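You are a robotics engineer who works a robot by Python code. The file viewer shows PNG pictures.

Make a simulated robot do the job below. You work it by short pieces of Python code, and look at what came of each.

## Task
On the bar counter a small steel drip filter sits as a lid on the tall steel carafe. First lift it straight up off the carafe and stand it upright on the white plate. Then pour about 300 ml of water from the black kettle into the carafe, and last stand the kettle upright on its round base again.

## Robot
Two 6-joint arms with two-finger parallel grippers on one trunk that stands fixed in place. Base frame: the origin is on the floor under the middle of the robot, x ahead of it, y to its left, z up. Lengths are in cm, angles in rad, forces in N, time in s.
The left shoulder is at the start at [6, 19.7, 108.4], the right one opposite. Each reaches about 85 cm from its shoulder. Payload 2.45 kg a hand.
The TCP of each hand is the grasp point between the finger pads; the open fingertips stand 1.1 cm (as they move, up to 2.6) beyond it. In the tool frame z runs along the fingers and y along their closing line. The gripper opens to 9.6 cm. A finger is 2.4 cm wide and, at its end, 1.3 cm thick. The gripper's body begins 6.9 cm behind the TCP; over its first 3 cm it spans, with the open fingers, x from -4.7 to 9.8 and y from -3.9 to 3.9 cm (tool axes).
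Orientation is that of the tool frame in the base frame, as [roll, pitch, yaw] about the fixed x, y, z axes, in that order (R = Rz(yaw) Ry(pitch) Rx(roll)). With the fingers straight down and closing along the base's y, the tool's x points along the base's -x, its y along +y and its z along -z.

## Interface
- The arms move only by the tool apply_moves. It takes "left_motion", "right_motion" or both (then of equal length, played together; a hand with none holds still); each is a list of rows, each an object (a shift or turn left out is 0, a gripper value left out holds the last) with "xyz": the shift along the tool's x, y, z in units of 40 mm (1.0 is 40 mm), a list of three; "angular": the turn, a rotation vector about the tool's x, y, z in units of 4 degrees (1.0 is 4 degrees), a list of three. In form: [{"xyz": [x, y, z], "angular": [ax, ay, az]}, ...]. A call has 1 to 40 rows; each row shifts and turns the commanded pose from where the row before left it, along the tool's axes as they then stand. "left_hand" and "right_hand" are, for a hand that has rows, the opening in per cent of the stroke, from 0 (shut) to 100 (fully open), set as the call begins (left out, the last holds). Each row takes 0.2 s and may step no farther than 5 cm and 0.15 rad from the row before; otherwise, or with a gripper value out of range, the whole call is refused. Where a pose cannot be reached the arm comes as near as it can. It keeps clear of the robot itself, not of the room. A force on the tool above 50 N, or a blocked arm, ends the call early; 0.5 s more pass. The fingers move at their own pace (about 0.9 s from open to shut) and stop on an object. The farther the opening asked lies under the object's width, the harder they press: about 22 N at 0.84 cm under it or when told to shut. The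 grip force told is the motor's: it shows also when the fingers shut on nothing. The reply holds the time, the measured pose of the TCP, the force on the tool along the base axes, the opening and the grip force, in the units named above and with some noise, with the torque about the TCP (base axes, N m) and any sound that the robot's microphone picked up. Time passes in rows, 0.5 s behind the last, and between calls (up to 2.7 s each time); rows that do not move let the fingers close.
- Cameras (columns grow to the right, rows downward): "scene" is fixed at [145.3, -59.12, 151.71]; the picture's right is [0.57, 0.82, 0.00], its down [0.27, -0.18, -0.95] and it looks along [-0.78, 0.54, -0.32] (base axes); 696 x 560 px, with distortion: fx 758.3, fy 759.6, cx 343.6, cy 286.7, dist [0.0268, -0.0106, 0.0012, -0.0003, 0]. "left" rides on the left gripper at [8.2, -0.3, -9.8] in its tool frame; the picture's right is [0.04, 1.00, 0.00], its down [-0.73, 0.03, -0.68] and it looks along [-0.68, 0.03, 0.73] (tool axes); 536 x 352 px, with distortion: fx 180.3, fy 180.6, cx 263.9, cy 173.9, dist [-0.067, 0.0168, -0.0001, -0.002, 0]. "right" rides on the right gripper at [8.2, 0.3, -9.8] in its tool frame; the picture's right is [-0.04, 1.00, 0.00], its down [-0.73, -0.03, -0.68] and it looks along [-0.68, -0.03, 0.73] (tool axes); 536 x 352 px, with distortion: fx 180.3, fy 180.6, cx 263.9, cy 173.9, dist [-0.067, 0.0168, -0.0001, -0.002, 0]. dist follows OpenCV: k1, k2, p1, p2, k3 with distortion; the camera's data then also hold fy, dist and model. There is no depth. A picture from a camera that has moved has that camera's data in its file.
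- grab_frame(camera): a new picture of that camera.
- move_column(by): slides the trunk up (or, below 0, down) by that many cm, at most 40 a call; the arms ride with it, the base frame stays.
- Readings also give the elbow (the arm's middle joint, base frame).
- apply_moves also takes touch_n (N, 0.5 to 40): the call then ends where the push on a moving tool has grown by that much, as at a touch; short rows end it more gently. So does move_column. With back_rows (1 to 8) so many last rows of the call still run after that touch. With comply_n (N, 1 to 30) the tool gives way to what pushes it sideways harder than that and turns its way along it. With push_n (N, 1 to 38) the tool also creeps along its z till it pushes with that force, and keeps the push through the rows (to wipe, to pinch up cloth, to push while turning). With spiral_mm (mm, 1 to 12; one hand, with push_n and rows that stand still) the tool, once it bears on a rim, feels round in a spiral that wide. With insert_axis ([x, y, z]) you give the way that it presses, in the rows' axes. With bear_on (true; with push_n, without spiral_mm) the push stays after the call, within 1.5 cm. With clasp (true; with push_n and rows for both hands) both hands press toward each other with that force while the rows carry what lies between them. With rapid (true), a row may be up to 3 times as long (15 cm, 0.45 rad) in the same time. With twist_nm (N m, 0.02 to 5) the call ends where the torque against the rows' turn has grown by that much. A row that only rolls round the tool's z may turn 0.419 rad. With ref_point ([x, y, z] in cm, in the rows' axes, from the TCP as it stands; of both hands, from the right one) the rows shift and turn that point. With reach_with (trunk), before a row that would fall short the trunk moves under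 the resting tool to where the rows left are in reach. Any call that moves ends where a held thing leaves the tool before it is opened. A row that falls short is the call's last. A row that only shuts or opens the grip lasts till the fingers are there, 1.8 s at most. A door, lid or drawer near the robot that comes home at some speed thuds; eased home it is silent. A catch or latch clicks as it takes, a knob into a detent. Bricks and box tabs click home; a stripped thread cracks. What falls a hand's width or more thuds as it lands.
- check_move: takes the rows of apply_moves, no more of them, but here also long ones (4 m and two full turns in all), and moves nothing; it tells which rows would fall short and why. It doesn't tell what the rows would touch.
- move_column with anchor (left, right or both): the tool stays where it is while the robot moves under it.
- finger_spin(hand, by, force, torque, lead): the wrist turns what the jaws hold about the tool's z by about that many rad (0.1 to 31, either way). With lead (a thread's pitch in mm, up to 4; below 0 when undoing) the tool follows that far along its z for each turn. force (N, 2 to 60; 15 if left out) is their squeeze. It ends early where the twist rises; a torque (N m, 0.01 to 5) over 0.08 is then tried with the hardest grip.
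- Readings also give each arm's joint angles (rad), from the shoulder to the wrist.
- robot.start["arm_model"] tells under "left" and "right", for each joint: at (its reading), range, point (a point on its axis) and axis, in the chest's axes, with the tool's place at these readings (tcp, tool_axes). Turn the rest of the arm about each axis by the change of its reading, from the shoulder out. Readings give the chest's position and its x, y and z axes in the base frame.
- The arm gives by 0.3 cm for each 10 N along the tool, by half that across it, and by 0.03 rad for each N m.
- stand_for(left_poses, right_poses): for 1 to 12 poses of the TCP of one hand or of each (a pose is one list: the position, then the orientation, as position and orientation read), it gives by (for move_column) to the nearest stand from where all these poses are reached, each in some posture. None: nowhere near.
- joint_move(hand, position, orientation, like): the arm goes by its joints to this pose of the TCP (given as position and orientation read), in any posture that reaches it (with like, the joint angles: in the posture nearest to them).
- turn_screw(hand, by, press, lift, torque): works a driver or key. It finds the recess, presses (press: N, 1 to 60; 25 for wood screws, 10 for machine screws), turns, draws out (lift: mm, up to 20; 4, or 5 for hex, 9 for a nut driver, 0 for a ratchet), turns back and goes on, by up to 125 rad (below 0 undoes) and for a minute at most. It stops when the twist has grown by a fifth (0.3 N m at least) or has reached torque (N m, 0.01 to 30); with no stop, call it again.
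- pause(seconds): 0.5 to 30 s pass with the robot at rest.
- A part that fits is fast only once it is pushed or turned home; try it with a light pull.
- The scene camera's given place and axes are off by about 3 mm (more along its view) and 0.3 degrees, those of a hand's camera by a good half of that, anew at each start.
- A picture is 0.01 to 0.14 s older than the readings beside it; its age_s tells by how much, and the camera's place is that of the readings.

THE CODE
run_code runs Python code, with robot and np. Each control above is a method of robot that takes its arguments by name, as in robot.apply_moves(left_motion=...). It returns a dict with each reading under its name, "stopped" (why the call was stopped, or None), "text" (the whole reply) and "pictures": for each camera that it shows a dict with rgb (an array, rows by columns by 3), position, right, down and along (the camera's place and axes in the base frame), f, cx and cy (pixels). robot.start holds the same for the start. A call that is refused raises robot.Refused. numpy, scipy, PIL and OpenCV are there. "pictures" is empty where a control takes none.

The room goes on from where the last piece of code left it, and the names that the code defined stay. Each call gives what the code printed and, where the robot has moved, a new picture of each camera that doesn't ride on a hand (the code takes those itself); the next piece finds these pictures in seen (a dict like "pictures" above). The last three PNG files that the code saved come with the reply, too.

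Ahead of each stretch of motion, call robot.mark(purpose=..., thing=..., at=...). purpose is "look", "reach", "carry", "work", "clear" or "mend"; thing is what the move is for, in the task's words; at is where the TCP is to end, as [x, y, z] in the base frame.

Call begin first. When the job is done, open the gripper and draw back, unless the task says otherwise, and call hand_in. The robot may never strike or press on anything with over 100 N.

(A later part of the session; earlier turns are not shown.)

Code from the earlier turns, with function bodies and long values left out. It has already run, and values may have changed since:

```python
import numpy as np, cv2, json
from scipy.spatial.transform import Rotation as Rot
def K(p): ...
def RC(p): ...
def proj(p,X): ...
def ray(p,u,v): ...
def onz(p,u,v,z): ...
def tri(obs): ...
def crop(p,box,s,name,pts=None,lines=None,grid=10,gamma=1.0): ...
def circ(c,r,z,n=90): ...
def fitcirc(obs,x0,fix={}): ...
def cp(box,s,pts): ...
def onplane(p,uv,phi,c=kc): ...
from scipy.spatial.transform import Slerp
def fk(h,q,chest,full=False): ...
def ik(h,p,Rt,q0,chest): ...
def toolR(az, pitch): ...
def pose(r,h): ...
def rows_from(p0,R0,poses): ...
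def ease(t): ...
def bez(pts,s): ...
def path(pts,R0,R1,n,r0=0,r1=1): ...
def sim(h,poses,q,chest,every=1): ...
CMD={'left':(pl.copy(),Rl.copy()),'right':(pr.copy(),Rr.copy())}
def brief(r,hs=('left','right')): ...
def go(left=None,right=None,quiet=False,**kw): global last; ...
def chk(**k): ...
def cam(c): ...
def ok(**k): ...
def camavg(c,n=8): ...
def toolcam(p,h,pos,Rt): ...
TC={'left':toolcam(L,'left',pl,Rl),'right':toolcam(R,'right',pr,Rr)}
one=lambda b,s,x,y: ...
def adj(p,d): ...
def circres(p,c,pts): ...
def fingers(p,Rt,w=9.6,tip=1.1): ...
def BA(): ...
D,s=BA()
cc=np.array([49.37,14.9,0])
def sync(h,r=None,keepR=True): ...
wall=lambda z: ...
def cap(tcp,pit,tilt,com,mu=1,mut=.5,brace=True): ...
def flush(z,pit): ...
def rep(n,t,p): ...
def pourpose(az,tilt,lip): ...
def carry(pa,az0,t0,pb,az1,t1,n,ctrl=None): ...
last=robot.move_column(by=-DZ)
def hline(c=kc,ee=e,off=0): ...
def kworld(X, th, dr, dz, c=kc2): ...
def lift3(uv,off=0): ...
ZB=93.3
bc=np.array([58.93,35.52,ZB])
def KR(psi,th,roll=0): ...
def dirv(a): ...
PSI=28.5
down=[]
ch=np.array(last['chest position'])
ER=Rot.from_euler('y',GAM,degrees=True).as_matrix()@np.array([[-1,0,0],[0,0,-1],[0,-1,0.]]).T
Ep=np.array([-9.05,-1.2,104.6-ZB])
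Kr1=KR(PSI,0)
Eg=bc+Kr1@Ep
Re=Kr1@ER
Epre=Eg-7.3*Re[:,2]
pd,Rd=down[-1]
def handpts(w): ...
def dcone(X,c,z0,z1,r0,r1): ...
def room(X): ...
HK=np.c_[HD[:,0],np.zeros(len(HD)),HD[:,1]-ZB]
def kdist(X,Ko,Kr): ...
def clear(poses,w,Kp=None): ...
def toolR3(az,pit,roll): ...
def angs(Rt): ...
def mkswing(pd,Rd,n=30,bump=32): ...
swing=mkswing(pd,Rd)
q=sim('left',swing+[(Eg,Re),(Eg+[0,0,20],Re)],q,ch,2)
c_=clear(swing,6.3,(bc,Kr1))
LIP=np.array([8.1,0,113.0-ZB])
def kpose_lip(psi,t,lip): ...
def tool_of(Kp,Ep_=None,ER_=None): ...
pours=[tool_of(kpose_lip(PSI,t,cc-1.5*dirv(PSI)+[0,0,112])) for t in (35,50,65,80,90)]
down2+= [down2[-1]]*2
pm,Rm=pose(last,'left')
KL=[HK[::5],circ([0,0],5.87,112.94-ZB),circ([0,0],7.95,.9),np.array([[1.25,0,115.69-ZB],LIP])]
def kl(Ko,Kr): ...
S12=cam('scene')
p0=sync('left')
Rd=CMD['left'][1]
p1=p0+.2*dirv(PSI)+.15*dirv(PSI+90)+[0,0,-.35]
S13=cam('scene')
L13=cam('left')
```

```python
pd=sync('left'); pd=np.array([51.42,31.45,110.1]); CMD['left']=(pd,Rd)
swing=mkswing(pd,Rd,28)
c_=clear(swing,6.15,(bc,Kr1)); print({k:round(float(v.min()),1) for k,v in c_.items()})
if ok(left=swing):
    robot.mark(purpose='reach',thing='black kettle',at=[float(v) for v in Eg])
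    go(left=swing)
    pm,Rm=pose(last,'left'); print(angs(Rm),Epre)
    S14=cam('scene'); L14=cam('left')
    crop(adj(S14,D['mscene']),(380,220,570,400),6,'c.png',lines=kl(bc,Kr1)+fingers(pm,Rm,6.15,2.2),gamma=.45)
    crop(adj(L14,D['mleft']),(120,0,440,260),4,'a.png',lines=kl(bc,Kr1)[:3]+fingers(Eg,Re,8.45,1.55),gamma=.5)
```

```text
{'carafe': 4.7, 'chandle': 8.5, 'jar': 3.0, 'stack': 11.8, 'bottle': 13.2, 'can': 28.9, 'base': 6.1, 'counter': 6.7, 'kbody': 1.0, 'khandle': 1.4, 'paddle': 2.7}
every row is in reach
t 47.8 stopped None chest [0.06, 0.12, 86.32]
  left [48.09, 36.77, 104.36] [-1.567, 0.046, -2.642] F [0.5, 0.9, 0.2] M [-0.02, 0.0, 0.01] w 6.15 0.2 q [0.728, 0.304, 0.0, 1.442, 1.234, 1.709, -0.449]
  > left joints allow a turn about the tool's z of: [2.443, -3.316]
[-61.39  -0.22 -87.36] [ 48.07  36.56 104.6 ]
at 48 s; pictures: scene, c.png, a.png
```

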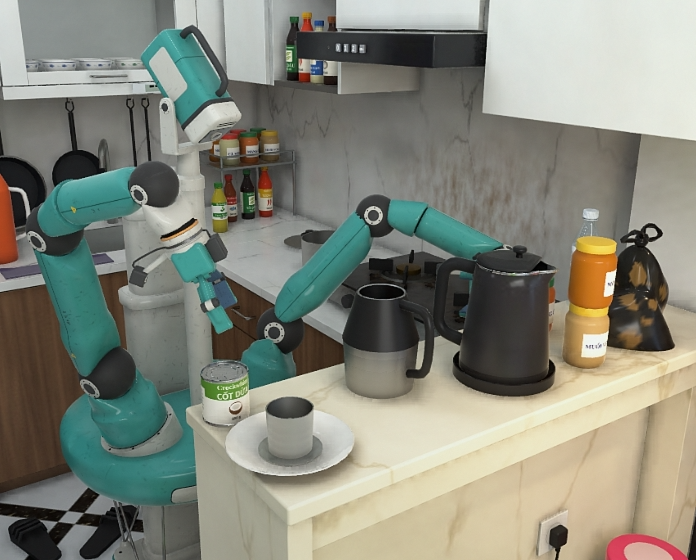

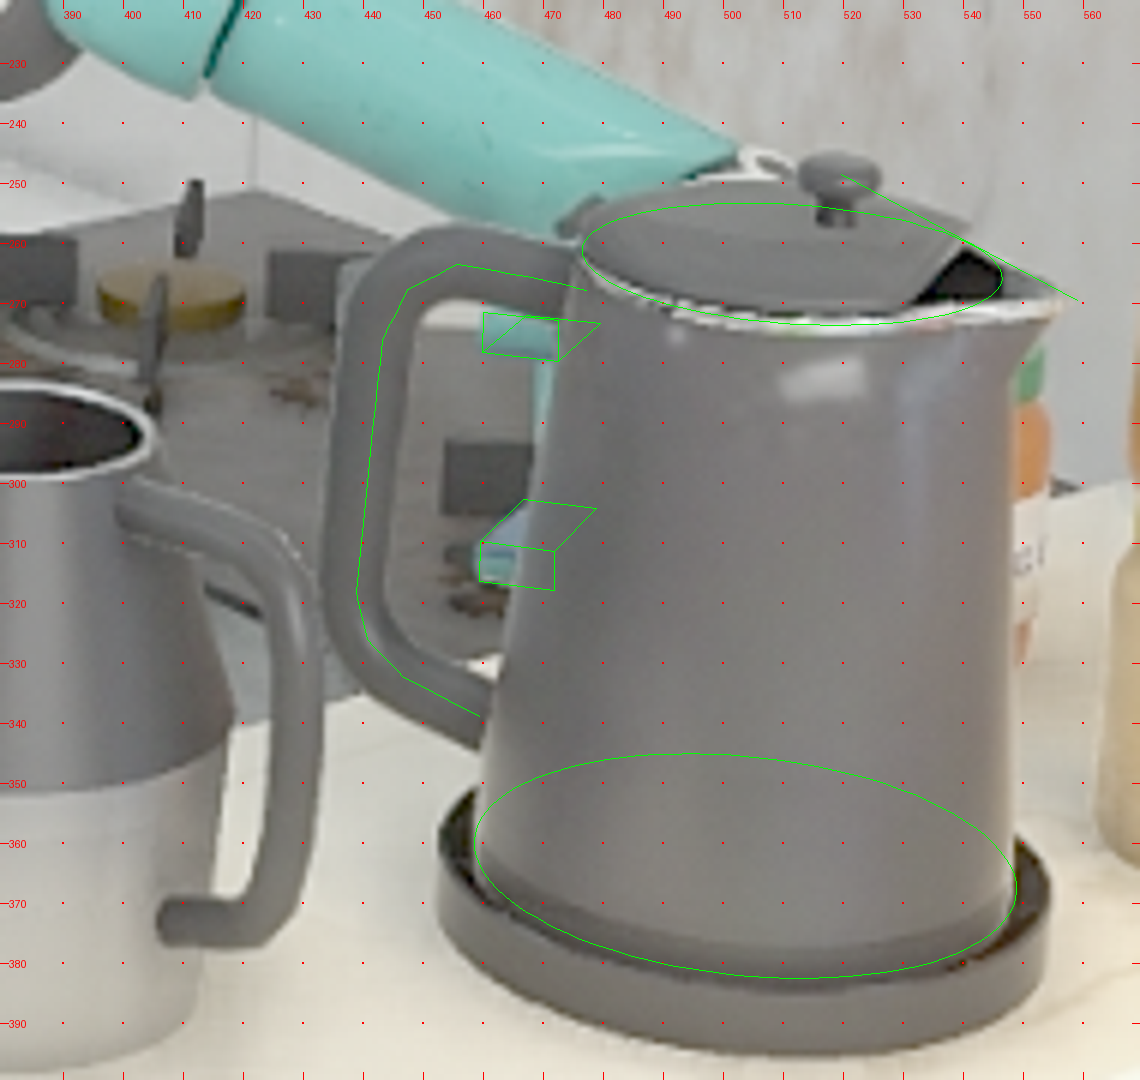

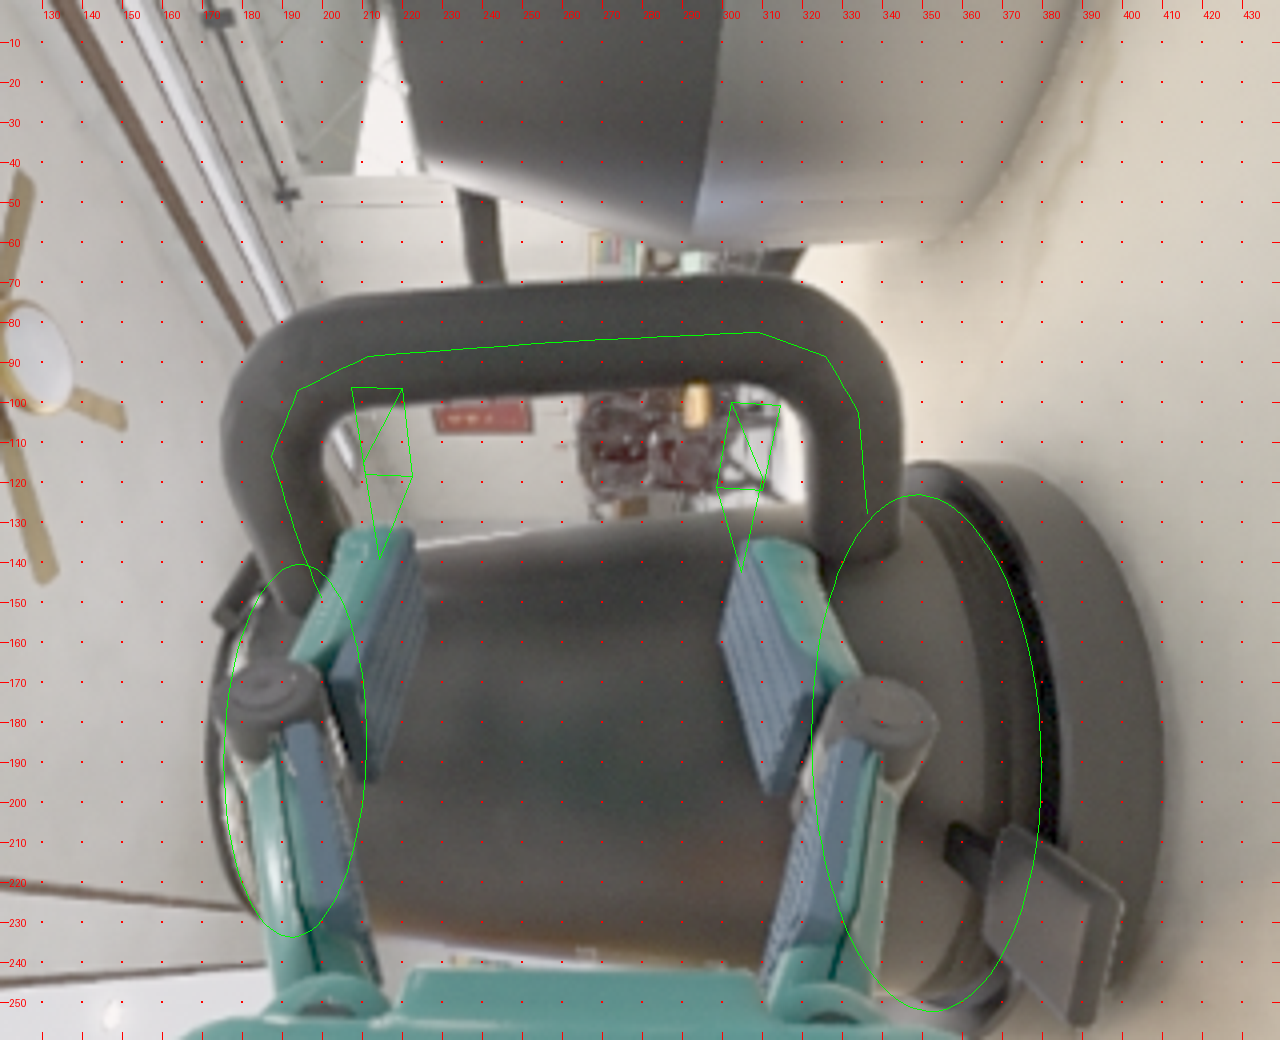

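```python
print(fk('left',last['left_joint angles'],np.array(last['chest position']))[0], L14['position']-Rm@TC['left']['position'])
p0=np.mean([pm,pm,L14['position']-Rm@TC['left']['position']],0); CMD['left']=(p0,Re)
Ep=np.array([-9.05,-1.4,104.72-ZB]); Eg=bc+Kr1@Ep
ss=[.03,.09]+list(np.linspace(.155,.92,13))+[.97,1]
ps=[(p0+(Eg-p0)*np.array([a,a,min(1,2*a)]),Re) for a in ss]
if ok(left=ps):
    robot.mark(purpose='reach',thing='black kettle',at=[float(v) for v in Eg])
    go(left=ps,touch_n=3)
    pm,Rm=pose(last,'left'); print(angs(Rm),Kr1.T@(pm-bc),Ep)
    S15=cam('scene'); L15=cam('left')
    crop(adj(S15,D['mscene']),(410,240,520,360),9,'c.png',lines=kl(bc,Kr1)[:2],gamma=.45)
    crop(adj(L15,D['mleft']),(80,20,460,280),3,'a.png',lines=kl(bc,Kr1)[:3],gamma=.5,grid=20)
```

```text
[ 48.05  36.77 104.57] [ 48.09  36.63 104.27]
every row is in reach
t 51.5 stopped None chest [0.06, 0.11, 86.32]
  left [51.59, 30.0, 104.73] [-1.569, 0.047, -2.643] F [-0.6, -0.4, -0.8] M [0.0, -0.02, 0.03] w 6.15 0.1 q [0.552, 0.279, 0.0, 1.543, 1.271, 1.52, -0.468]
  > left joints allow a turn about the tool's z of: [2.443, -3.316]
[-61.44  -0.1  -87.31] [-9.08 -1.35 11.43] [-9.05 -1.4  11.42]
at 52 s; pictures: scene, c.png, a.png
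```

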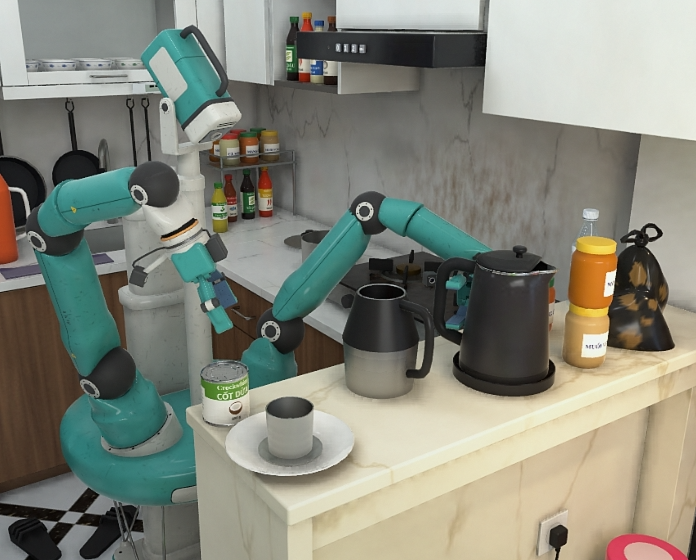

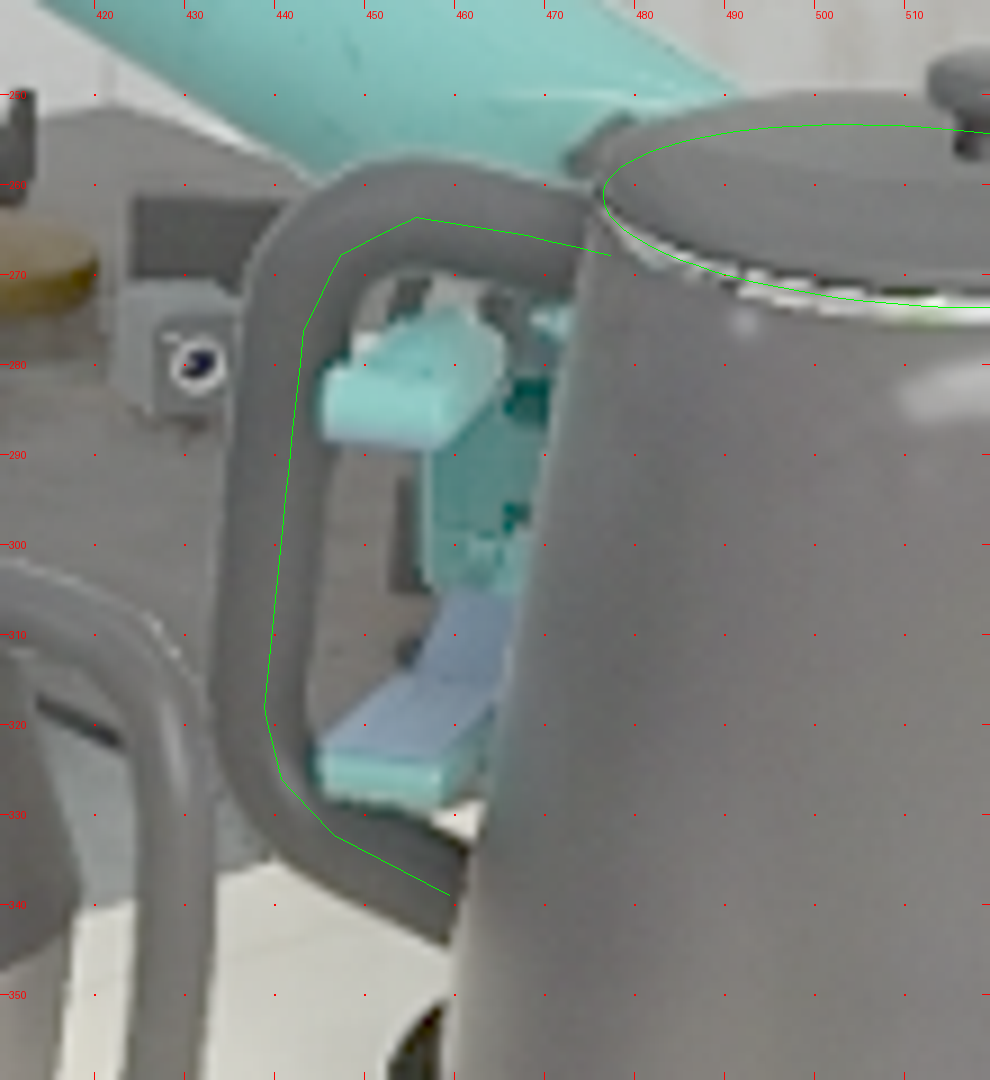

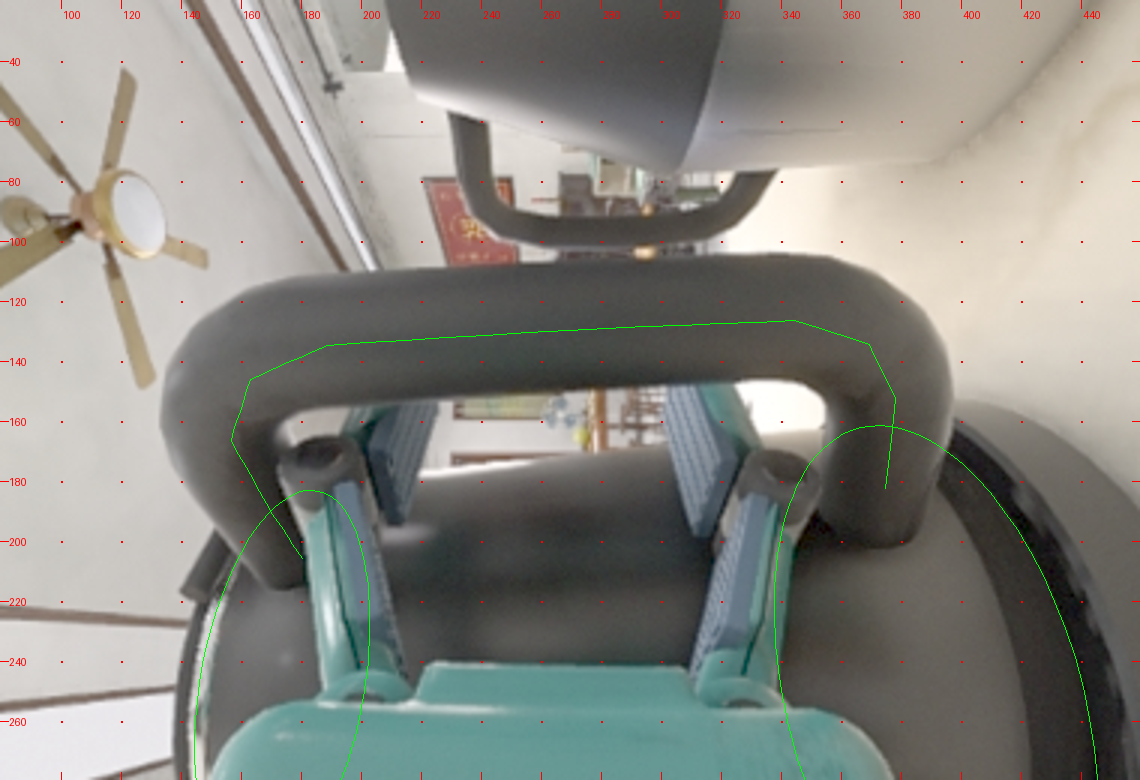

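```python
robot.mark(purpose='reach',thing='black kettle',at=[float(v) for v in Eg])
go(left=[CMD['left']]*3,left_hand=100)
pm,Rm=pose(last,'left'); print(angs(Rm),Kr1.T@(pm-bc),Ep)
S16=cam('scene'); L16=cam('left')
crop(adj(S16,D['mscene']),(410,230,570,400),6,'c.png',lines=kl(bc,Kr1),gamma=.45)
crop(adj(L16,D['mleft']),(80,20,460,280),3,'a.png',lines=kl(bc,Kr1)[:3],gamma=.5,grid=20)
```

```text
t 57.1 stopped None chest [0.1, 0.13, 86.32]
  left [51.81, 29.94, 104.68] [-1.572, 0.044, -2.642] F [-0.6, 0.6, -6.6] M [0.06, -0.03, 0.02] w 8.67 0.1 q [0.552, 0.278, 0.0, 1.546, 1.267, 1.518, -0.466]
  > left joints allow a turn about the tool's z of: [2.443, -3.316]
[-61.37   0.07 -87.48] [-8.92 -1.51 11.38] [-9.05 -1.4  11.42]
at 57 s; pictures: scene, c.png, a.png
```

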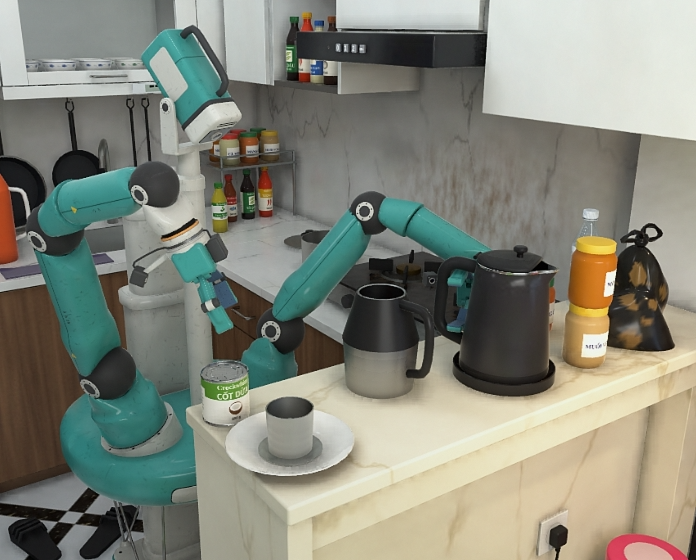

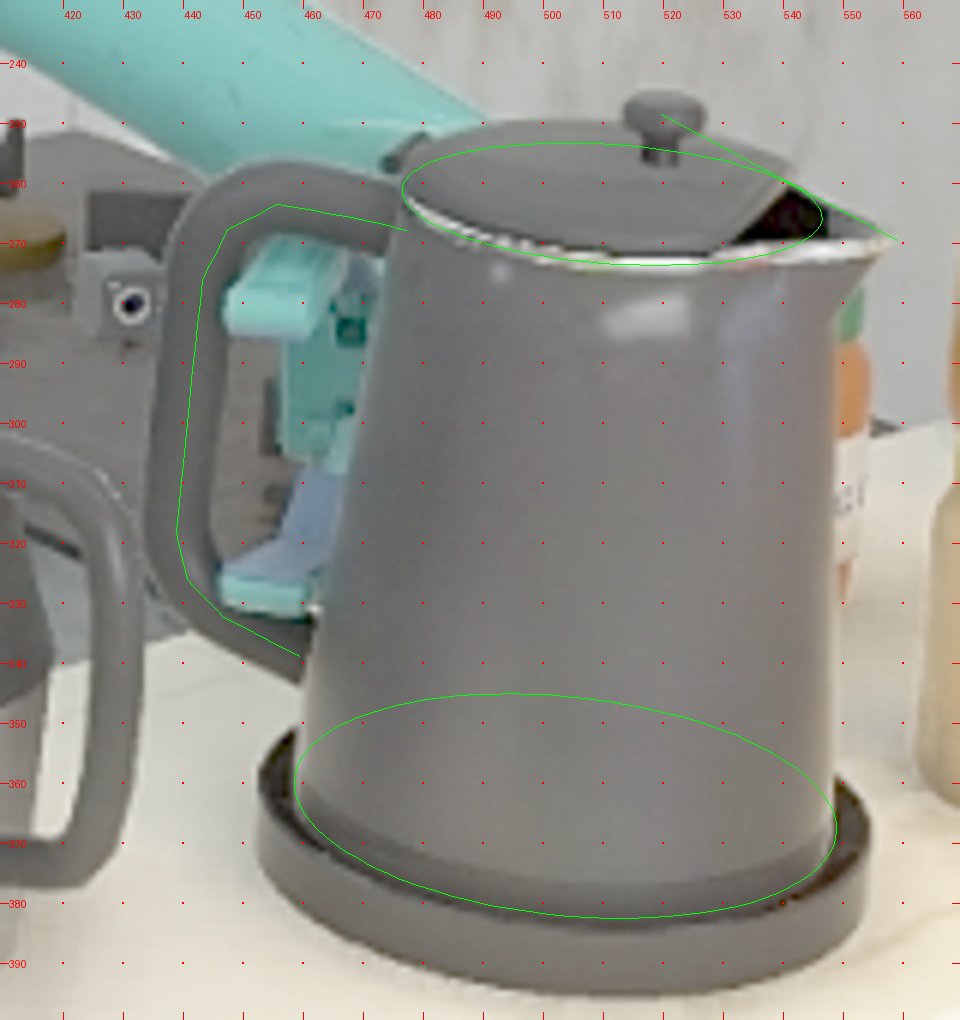

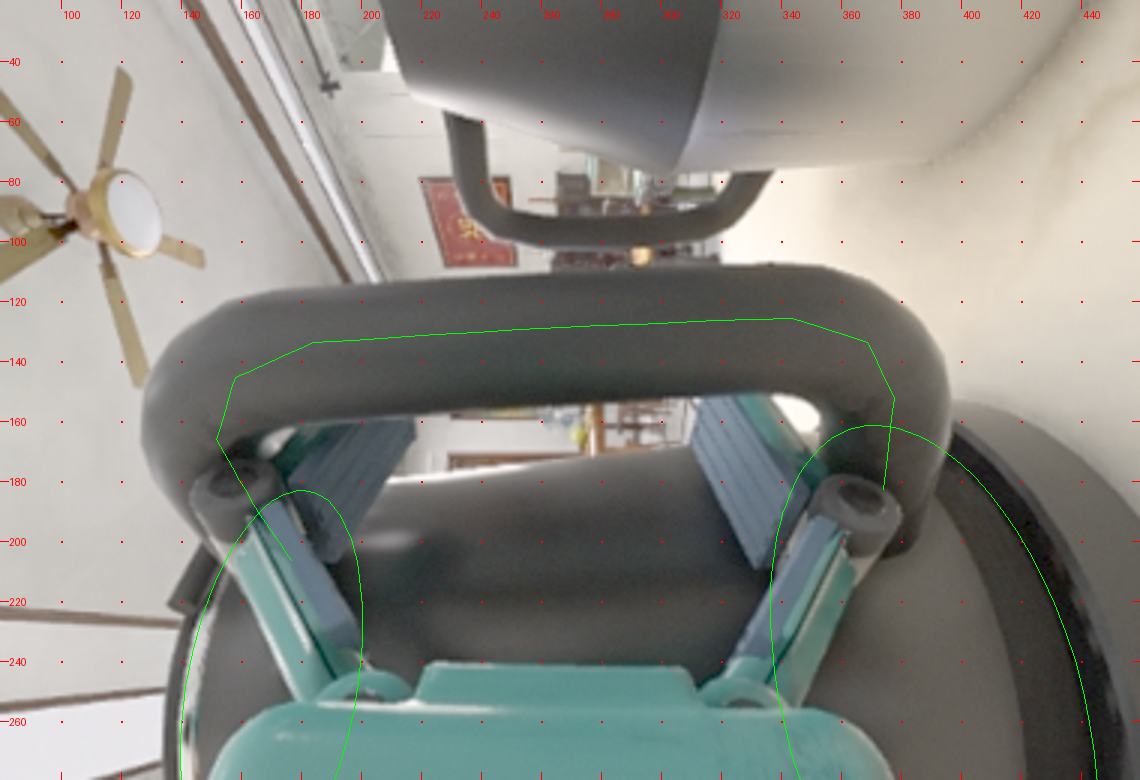

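```python
p0=np.array([51.7,29.97,104.7]); E0=p0.copy(); CMD['left']=(p0,Re)
zs=[.1,.25,.45,.7,1.0,1.4,1.9,2.4,2.8,3,3,3,3,3]
ts=[-.4,-.9,-1.3,-1.5]+[-1.5]*10
ps=[(p0+[0,0,z],KR(PSI,t)@ER) for z,t in zip(zs,ts)]
if ok(left=ps):
    robot.mark(purpose='carry',thing='black kettle',at=[51.7,30,124.7])
    go(left=ps)
    pm,Rm=pose(last,'left'); print(angs(Rm))
    def kfrom(p,Rt,Ep_=None,ER_=None):
        Kr_=Rt@(ER if ER_ is None else ER_).T; return p-Kr_@(Ep if Ep_ is None else Ep_),Kr_
    S17=cam('scene'); L17=cam('left')
    crop(adj(S17,D['mscene']),(410,210,570,400),6,'c.png',lines=kl(*kfrom(pm,Rm)),gamma=.45)
    crop(adj(L17,D['mleft']),(80,20,460,280),3,'a.png',lines=kl(*kfrom(pm,Rm))[:3],gamma=.5,grid=20)
```

```text
every row is in reach
t 62.1 stopped None chest [0.11, -0.02, 86.25]
  left [51.77, 30.0, 107.42] [-1.568, 0.042, -2.642] F [-0.4, -0.3, -11.8] M [-0.62, 0.67, -0.01] w 8.83 0.0 q [0.531, 0.255, 0.0, 1.489, 1.272, 1.524, -0.382]
  > left joints allow a turn about the tool's z of: [2.618, -3.316]
[-61.38  -0.16 -87.59]
at 62 s; pictures: scene, c.png, a.png
```

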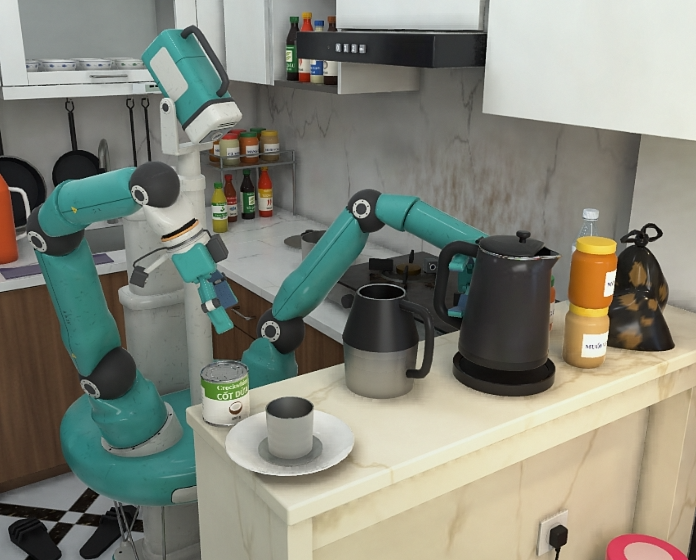

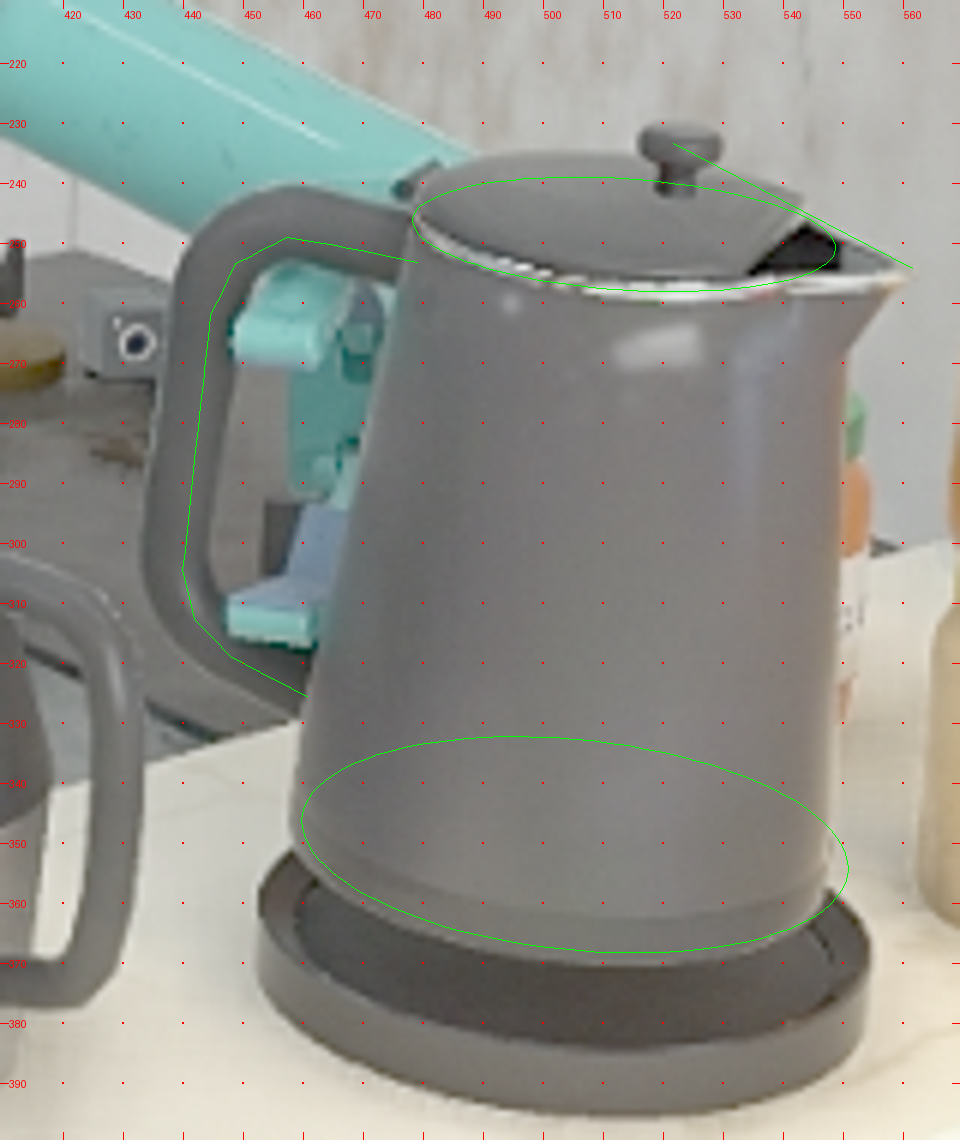

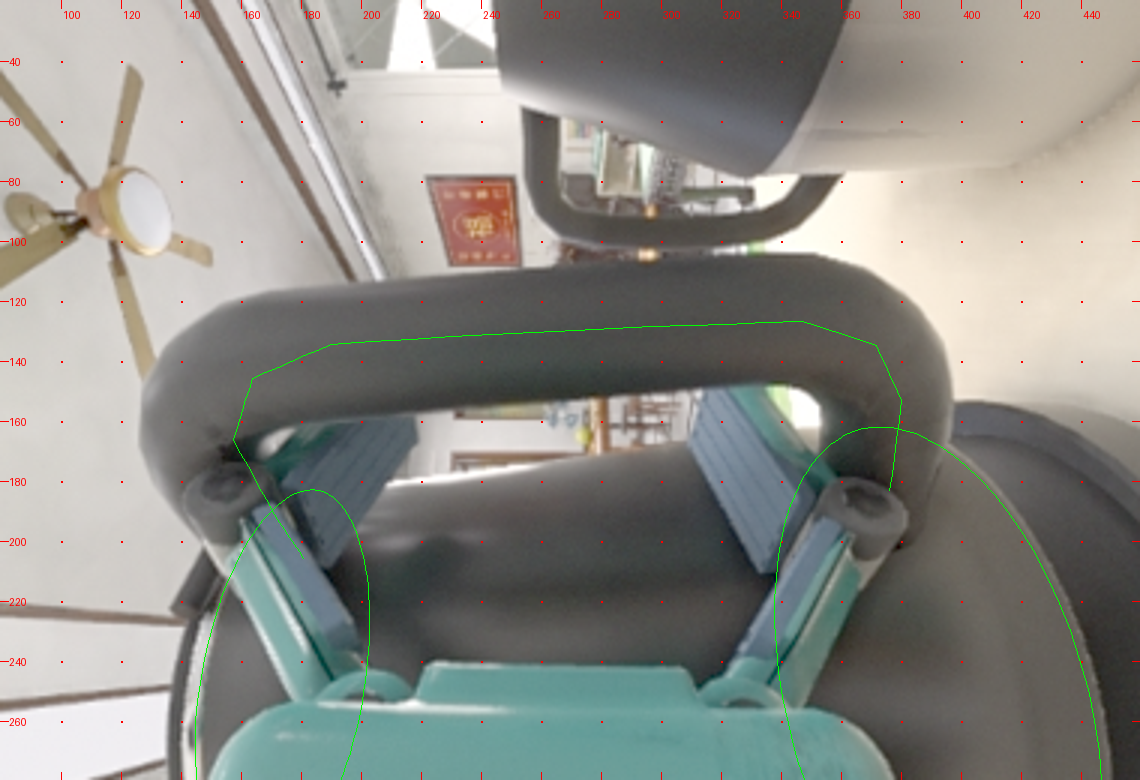

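```python
# in-hand pose from the overlays
pm,Rm=pose(last,'left'); Ko_,Kr_=kfrom(pm,Rm)
Kr2=Kr_@KR(-1,1.75); piv=np.array([-10,0,109.5-ZB]); Ko2=Ko_+Kr_@(piv+[0,.4,.1])-Kr2@piv
Ep0,ER0=Ep.copy(),ER.copy(); Ep,ER=Kr2.T@(pm-Ko2),Kr2.T@Rm; print(Ep)
LIP=np.array([7.7,0,113.0-ZB]); KL[3]=np.array([[1.2,0,115.69-ZB],LIP])
gx,gy,gz=np.meshgrid(np.arange(-8,8,.15),np.arange(-8,8,.15),np.arange(.6,19.6,.15),indexing='ij')
m=np.hypot(gx,gy)<7.8-gz*.111; VX,VZ=gx[m],gz[m]
def keep(t,w): a=np.radians(t); return ((VZ-w[1])*np.cos(a)-(VX-w[0])*np.sin(a)<0).sum()*.15**3
for t in range(40,96,5): print(t,round(keep(t,(7.7,19.7))),round(keep(t,(5.65,19.7))))
ang=np.linspace(0,2*np.pi,36,endpoint=False)
KS=np.vstack([np.c_[(8.05-z*.111)*np.cos(ang),(8.05-z*.111)*np.sin(ang),np.full(36,z)] for z in np.linspace(0,19.7,16)]+[np.c_[r_*np.cos(ang),r_*np.sin(ang),np.zeros(36)] for r_ in(2,4,6)]+[np.linspace([6.2,0,17],LIP,5),HK[::10]+[-1,0,-1],[[-5.3,11.3,2.3],[-7.2,10.2,2.3]]])
def kclear(poses):
    out={}
    for p,Rt in poses:
        Ko_,Kr_=kfrom(p,Rt); X=KS@Kr_.T+Ko_; dd=room(X)
        H=handpts(9.6); pr_,Rr_=pose(last,'right'); dd['rhand']=(np.linalg.norm(X[:,None]-(H[:,:3]@Rr_.T+pr_)[None],axis=2)-H[:,3]).min(1); dd['xmin']=X[:,0]
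        for k,v in dd.items(): out.setdefault(k,[]).append(v.min())
    return {k:np.array(v) for k,v in out.items()}
lipP=cc-1.3*dirv(PSI)+[0,0,111.5]
T1=45
pe,Rpe=tool_of(kpose_lip(PSI,T1,lipP+[0,0,1.3]-.7*dirv(PSI)))
def mkcarry(n=34):
    out=[]; sl=Slerp([0,1],Rot.from_matrix([Rm,Rpe]))
    for i in range(1,n+1):
        s_=i/n; out.append((bez([pm,pm+[-1,1,19],[42,24,131],[31,4,128],pe],ease(s_)),sl(float(ease((s_-.4)/.6))).as_matrix()))
    return out
car=mkcarry(); c_=kclear(car); print({k:round(float(v.min()),1) for k,v in c_.items()}); print(c_['carafe'],c_['stack'])
print({k:round(float(v.min()),1) for k,v in clear(car,8.8).items()})
CMD['left']=(pm,Rm); ch=np.array(last['chest position']); sim('left',car,last['left_joint angles'],ch,4)
pours=[tool_of(kpose_lip(PSI,t,lipP)) for t in (55,65,75,85,92)]
print({k:v for k,v in kclear(pours).items() if k in('carafe','rhand','xmin')})
ok(left=car+pours)
crop(adj(S17,D['mscene']),(410,210,570,400),6,'c.png',lines=kl(*kfrom(pm,Rm)),gamma=.45)
crop(adj(L17,D['mleft']),(80,20,460,280),3,'a.png',lines=kl(*kfrom(pm,Rm))[:3],gamma=.5,grid=20)
```

```text
[-8.87 -1.78 11.35]
40 1953 2165
45 1773 2045
50 1552 1884
55 1268 1675
60 986 1412
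65 726 1146
70 498 893
75 302 660
80 147 448
85 39 264
90 0 121
95 0 9
{'carafe': 0.1, 'chandle': 6.3, 'jar': 10.4, 'stack': 5.3, 'bottle': 30.0, 'can': 11.3, 'base': 1.5, 'counter': 3.9, 'rhand': 6.2, 'xmin': 22.7}
[8.19 8.17 8.12 8.03 7.88 7.69 7.72 8.   8.13 7.92 7.37 6.51 5.85 5.52 5.47 5.72 5.76 5.4  4.61 3.53 2.31 1.06 0.11 1.54 2.61 3.35 3.72 3.76 3.6
 3.32 3.04 2.71 2.58 2.52] [ 5.28  5.26  5.25  5.26  5.32  5.44  5.65  5.98  6.47  7.17  8.1   9.29 10.73 12.43 14.42 16.65 19.12 21.77 24.5  27.14 29.58 31.7  33.4  34.32
 34.96 35.52 35.98 36.37 36.57 36.69 36.75 36.79 36.81 36.81]
{'carafe': 7.0, 'chandle': 10.4, 'jar': 4.4, 'stack': 11.8, 'bottle': 19.0, 'can': 20.9, 'base': 7.2, 'counter': 9.5}
0 [ 51.76  30.01 107.58] [ 0.53  0.26  1.48  1.27  1.53 -0.38] 0.0
4 [ 51.44  30.08 111.17] [ 0.51  0.23  1.4   1.27  1.54 -0.27] 0.0
8 [ 49.98  29.31 117.63] [ 0.46  0.18  1.28  1.26  1.55 -0.08] 0.0
12 [ 46.56  26.12 123.7 ] [0.37 0.05 1.26 1.24 1.5  0.08] 0.0
16 [ 41.49  19.87 126.86] [ 0.18 -0.14  1.45  1.18  1.34  0.21] 0.0
20 [ 36.51  12.33 126.48] [-0.12 -0.33  1.71  1.08  1.03  0.44] 0.0
24 [ 33.5    6.63 123.69] [-0.39 -0.41  1.93  1.02  0.73  0.69] 0.0
28 [ 32.77   4.29 120.48] [-0.47 -0.43  2.07  1.11  0.61  0.78] 0.0
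32 [ 32.96   3.97 118.69] [-0.45 -0.43  2.13  1.19  0.6   0.78] 0.0
33 [ 32.98   3.97 118.61] [-0.45 -0.43  2.13  1.19  0.6   0.78] 0.0
{'carafe': array([1.76, 2.43, 2.5 , 2.5 , 2.5 ]), 'rhand': array([5.98, 6.12, 6.47, 7.09, 8.04]), 'xmin': array([23.32, 23.97, 25.11, 26.5 , 27.32])}
every row is in reach
at 64 s; pictures: scene, c.png, a.png
```

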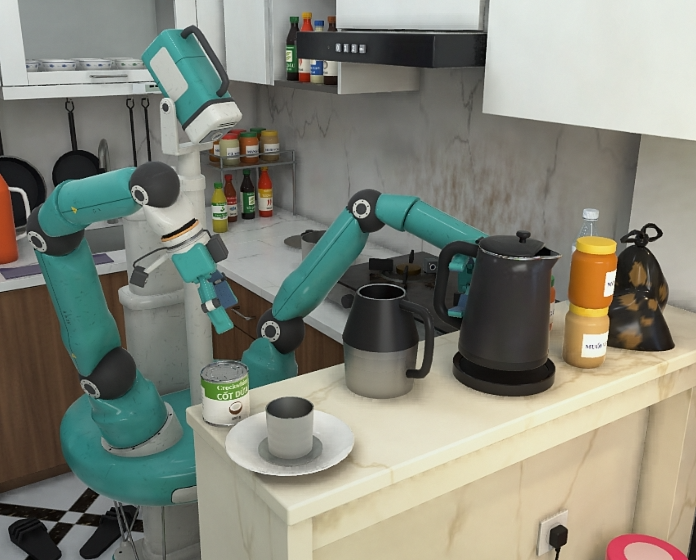

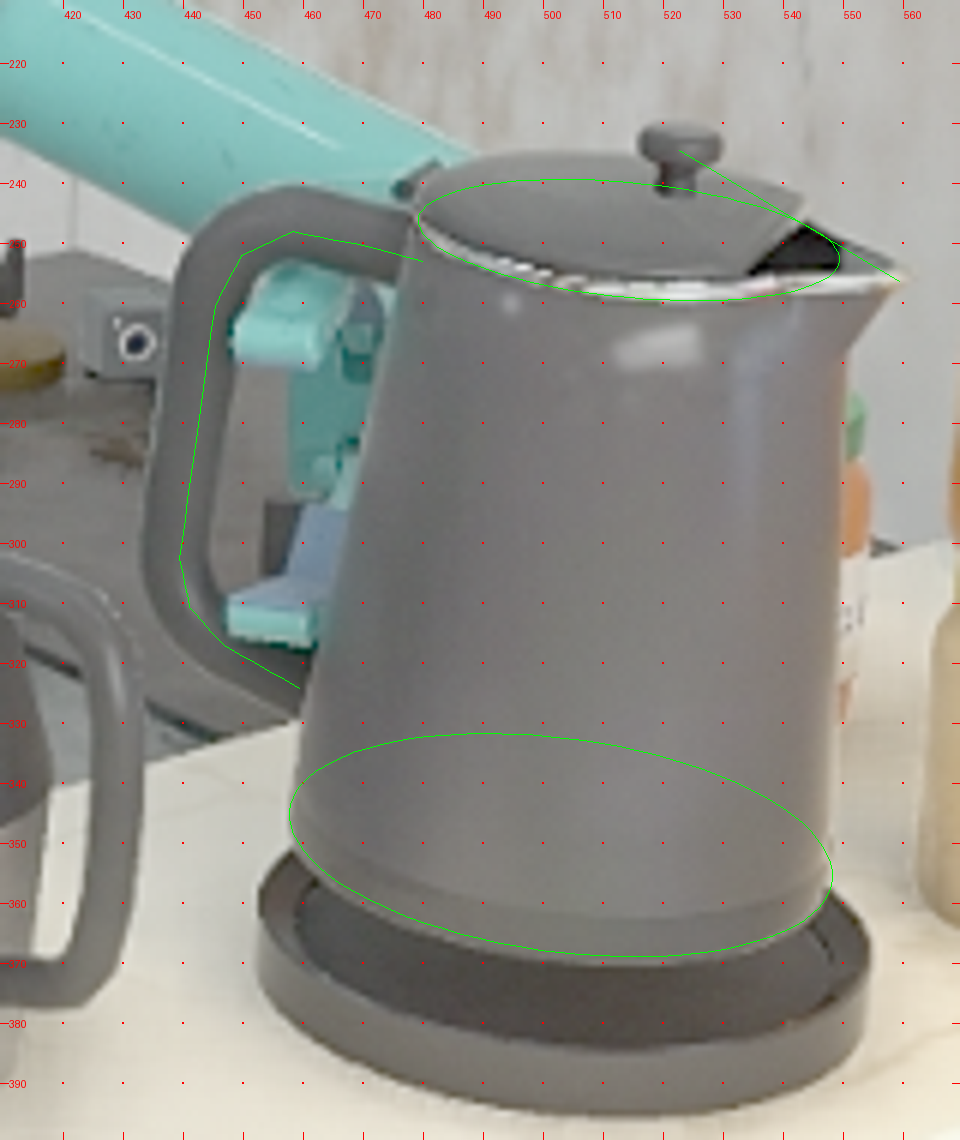

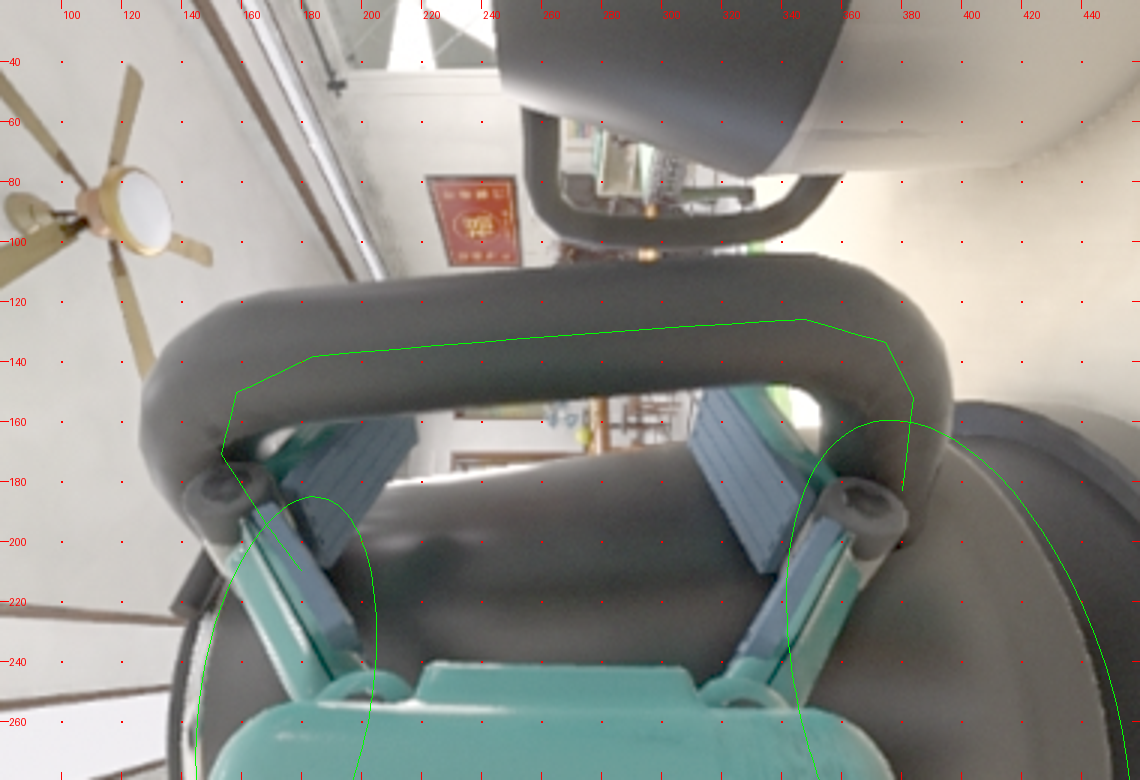

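```python
Ep=Ep+[0,.05,-.2]
pe,Rpe=tool_of(kpose_lip(PSI,T1,lipP+[0,0,1.8]-.7*dirv(PSI)))
def mkcarry(pa,Ra,pb,Rb,n=36):
    out=[]; sl=Slerp([0,1],Rot.from_matrix([Ra,Rb]))
    for i in range(0,n+1):
        s_=i/n; out.append((bez([pa,pa+[-1,1,19],[42,24,131],[29.5,2.5,129.5],pb],ease(s_)),sl(float(ease((s_-.47)/.53))).as_matrix()))
    return out
car=mkcarry(pm,Rm,pe,Rpe)[1:]; c_=kclear(car); print({k:round(float(v.min()),1) for k,v in c_.items()}); print(c_['carafe'])
L17b=cam('left'); print('change in hand picture',np.abs(L17b['rgb'].astype(int)-L17['rgb'])[100:200,130:400].mean())
if c_['carafe'].min()>2.5 and c_['rhand'].min()>4 and ok(left=car):
    robot.mark(purpose='carry',thing='black kettle',at=[float(v) for v in pe])
    go(left=car+[car[-1]]*4)
def look(tag=''):
    global SS,LL,RR,pm,Rm
    pm,Rm=pose(last,'left'); Ko_,Kr_=kfrom(pm,Rm); lw=Ko_+Kr_@LIP
    print('kettle rpy',Rot.from_matrix(Kr_).as_euler('xyz',degrees=True),'lip',lw,'along,lat',(lw-cc)@dirv(PSI),(lw-cc)@dirv(PSI+90))
    SS,LL,RR=adj(cam('scene'),D['mscene']),adj(cam('left'),D['mleft']),adj(cam('right'),D['mright'])
    crop(SS,(220,170,440,340),5,'c.png',lines=kl(Ko_,Kr_)[:2]+[circ(cc,4.25,109)],pts=kl(Ko_,Kr_)[3],gamma=.5)
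    crop(LL,(80,20,460,280),3,'a.png',lines=kl(Ko_,Kr_)[:1],gamma=.5,grid=20)
    crop(RR,(265,185,355,255),10,'b.png',lines=kl(Ko_,Kr_)[1:2],pts=kl(Ko_,Kr_)[3],gamma=.5)
look()
```

```text
{'carafe': 1.1, 'chandle': 6.6, 'jar': 10.5, 'stack': 5.3, 'bottle': 30.1, 'can': 11.4, 'base': 1.6, 'counter': 4.1, 'rhand': 6.1, 'xmin': 22.7}
[8.15 8.13 8.09 8.01 7.89 7.7  7.68 7.88 8.17 8.06 7.76 6.99 6.27 5.81 5.71 5.92 6.41 6.77 6.79 6.41 5.65 4.62 3.45 2.12 1.09 2.37 3.48 4.12 4.38
 4.38 4.18 3.84 3.42 3.07 2.84 2.77]
change in hand picture 4.002876543209877
kettle rpy [-0.16  1.84 27.61] lip [ 65.87  39.36 115.43] along,lat 26.17547334542699 13.621279888104823
at 66 s; pictures: c.png, a.png, b.png
```

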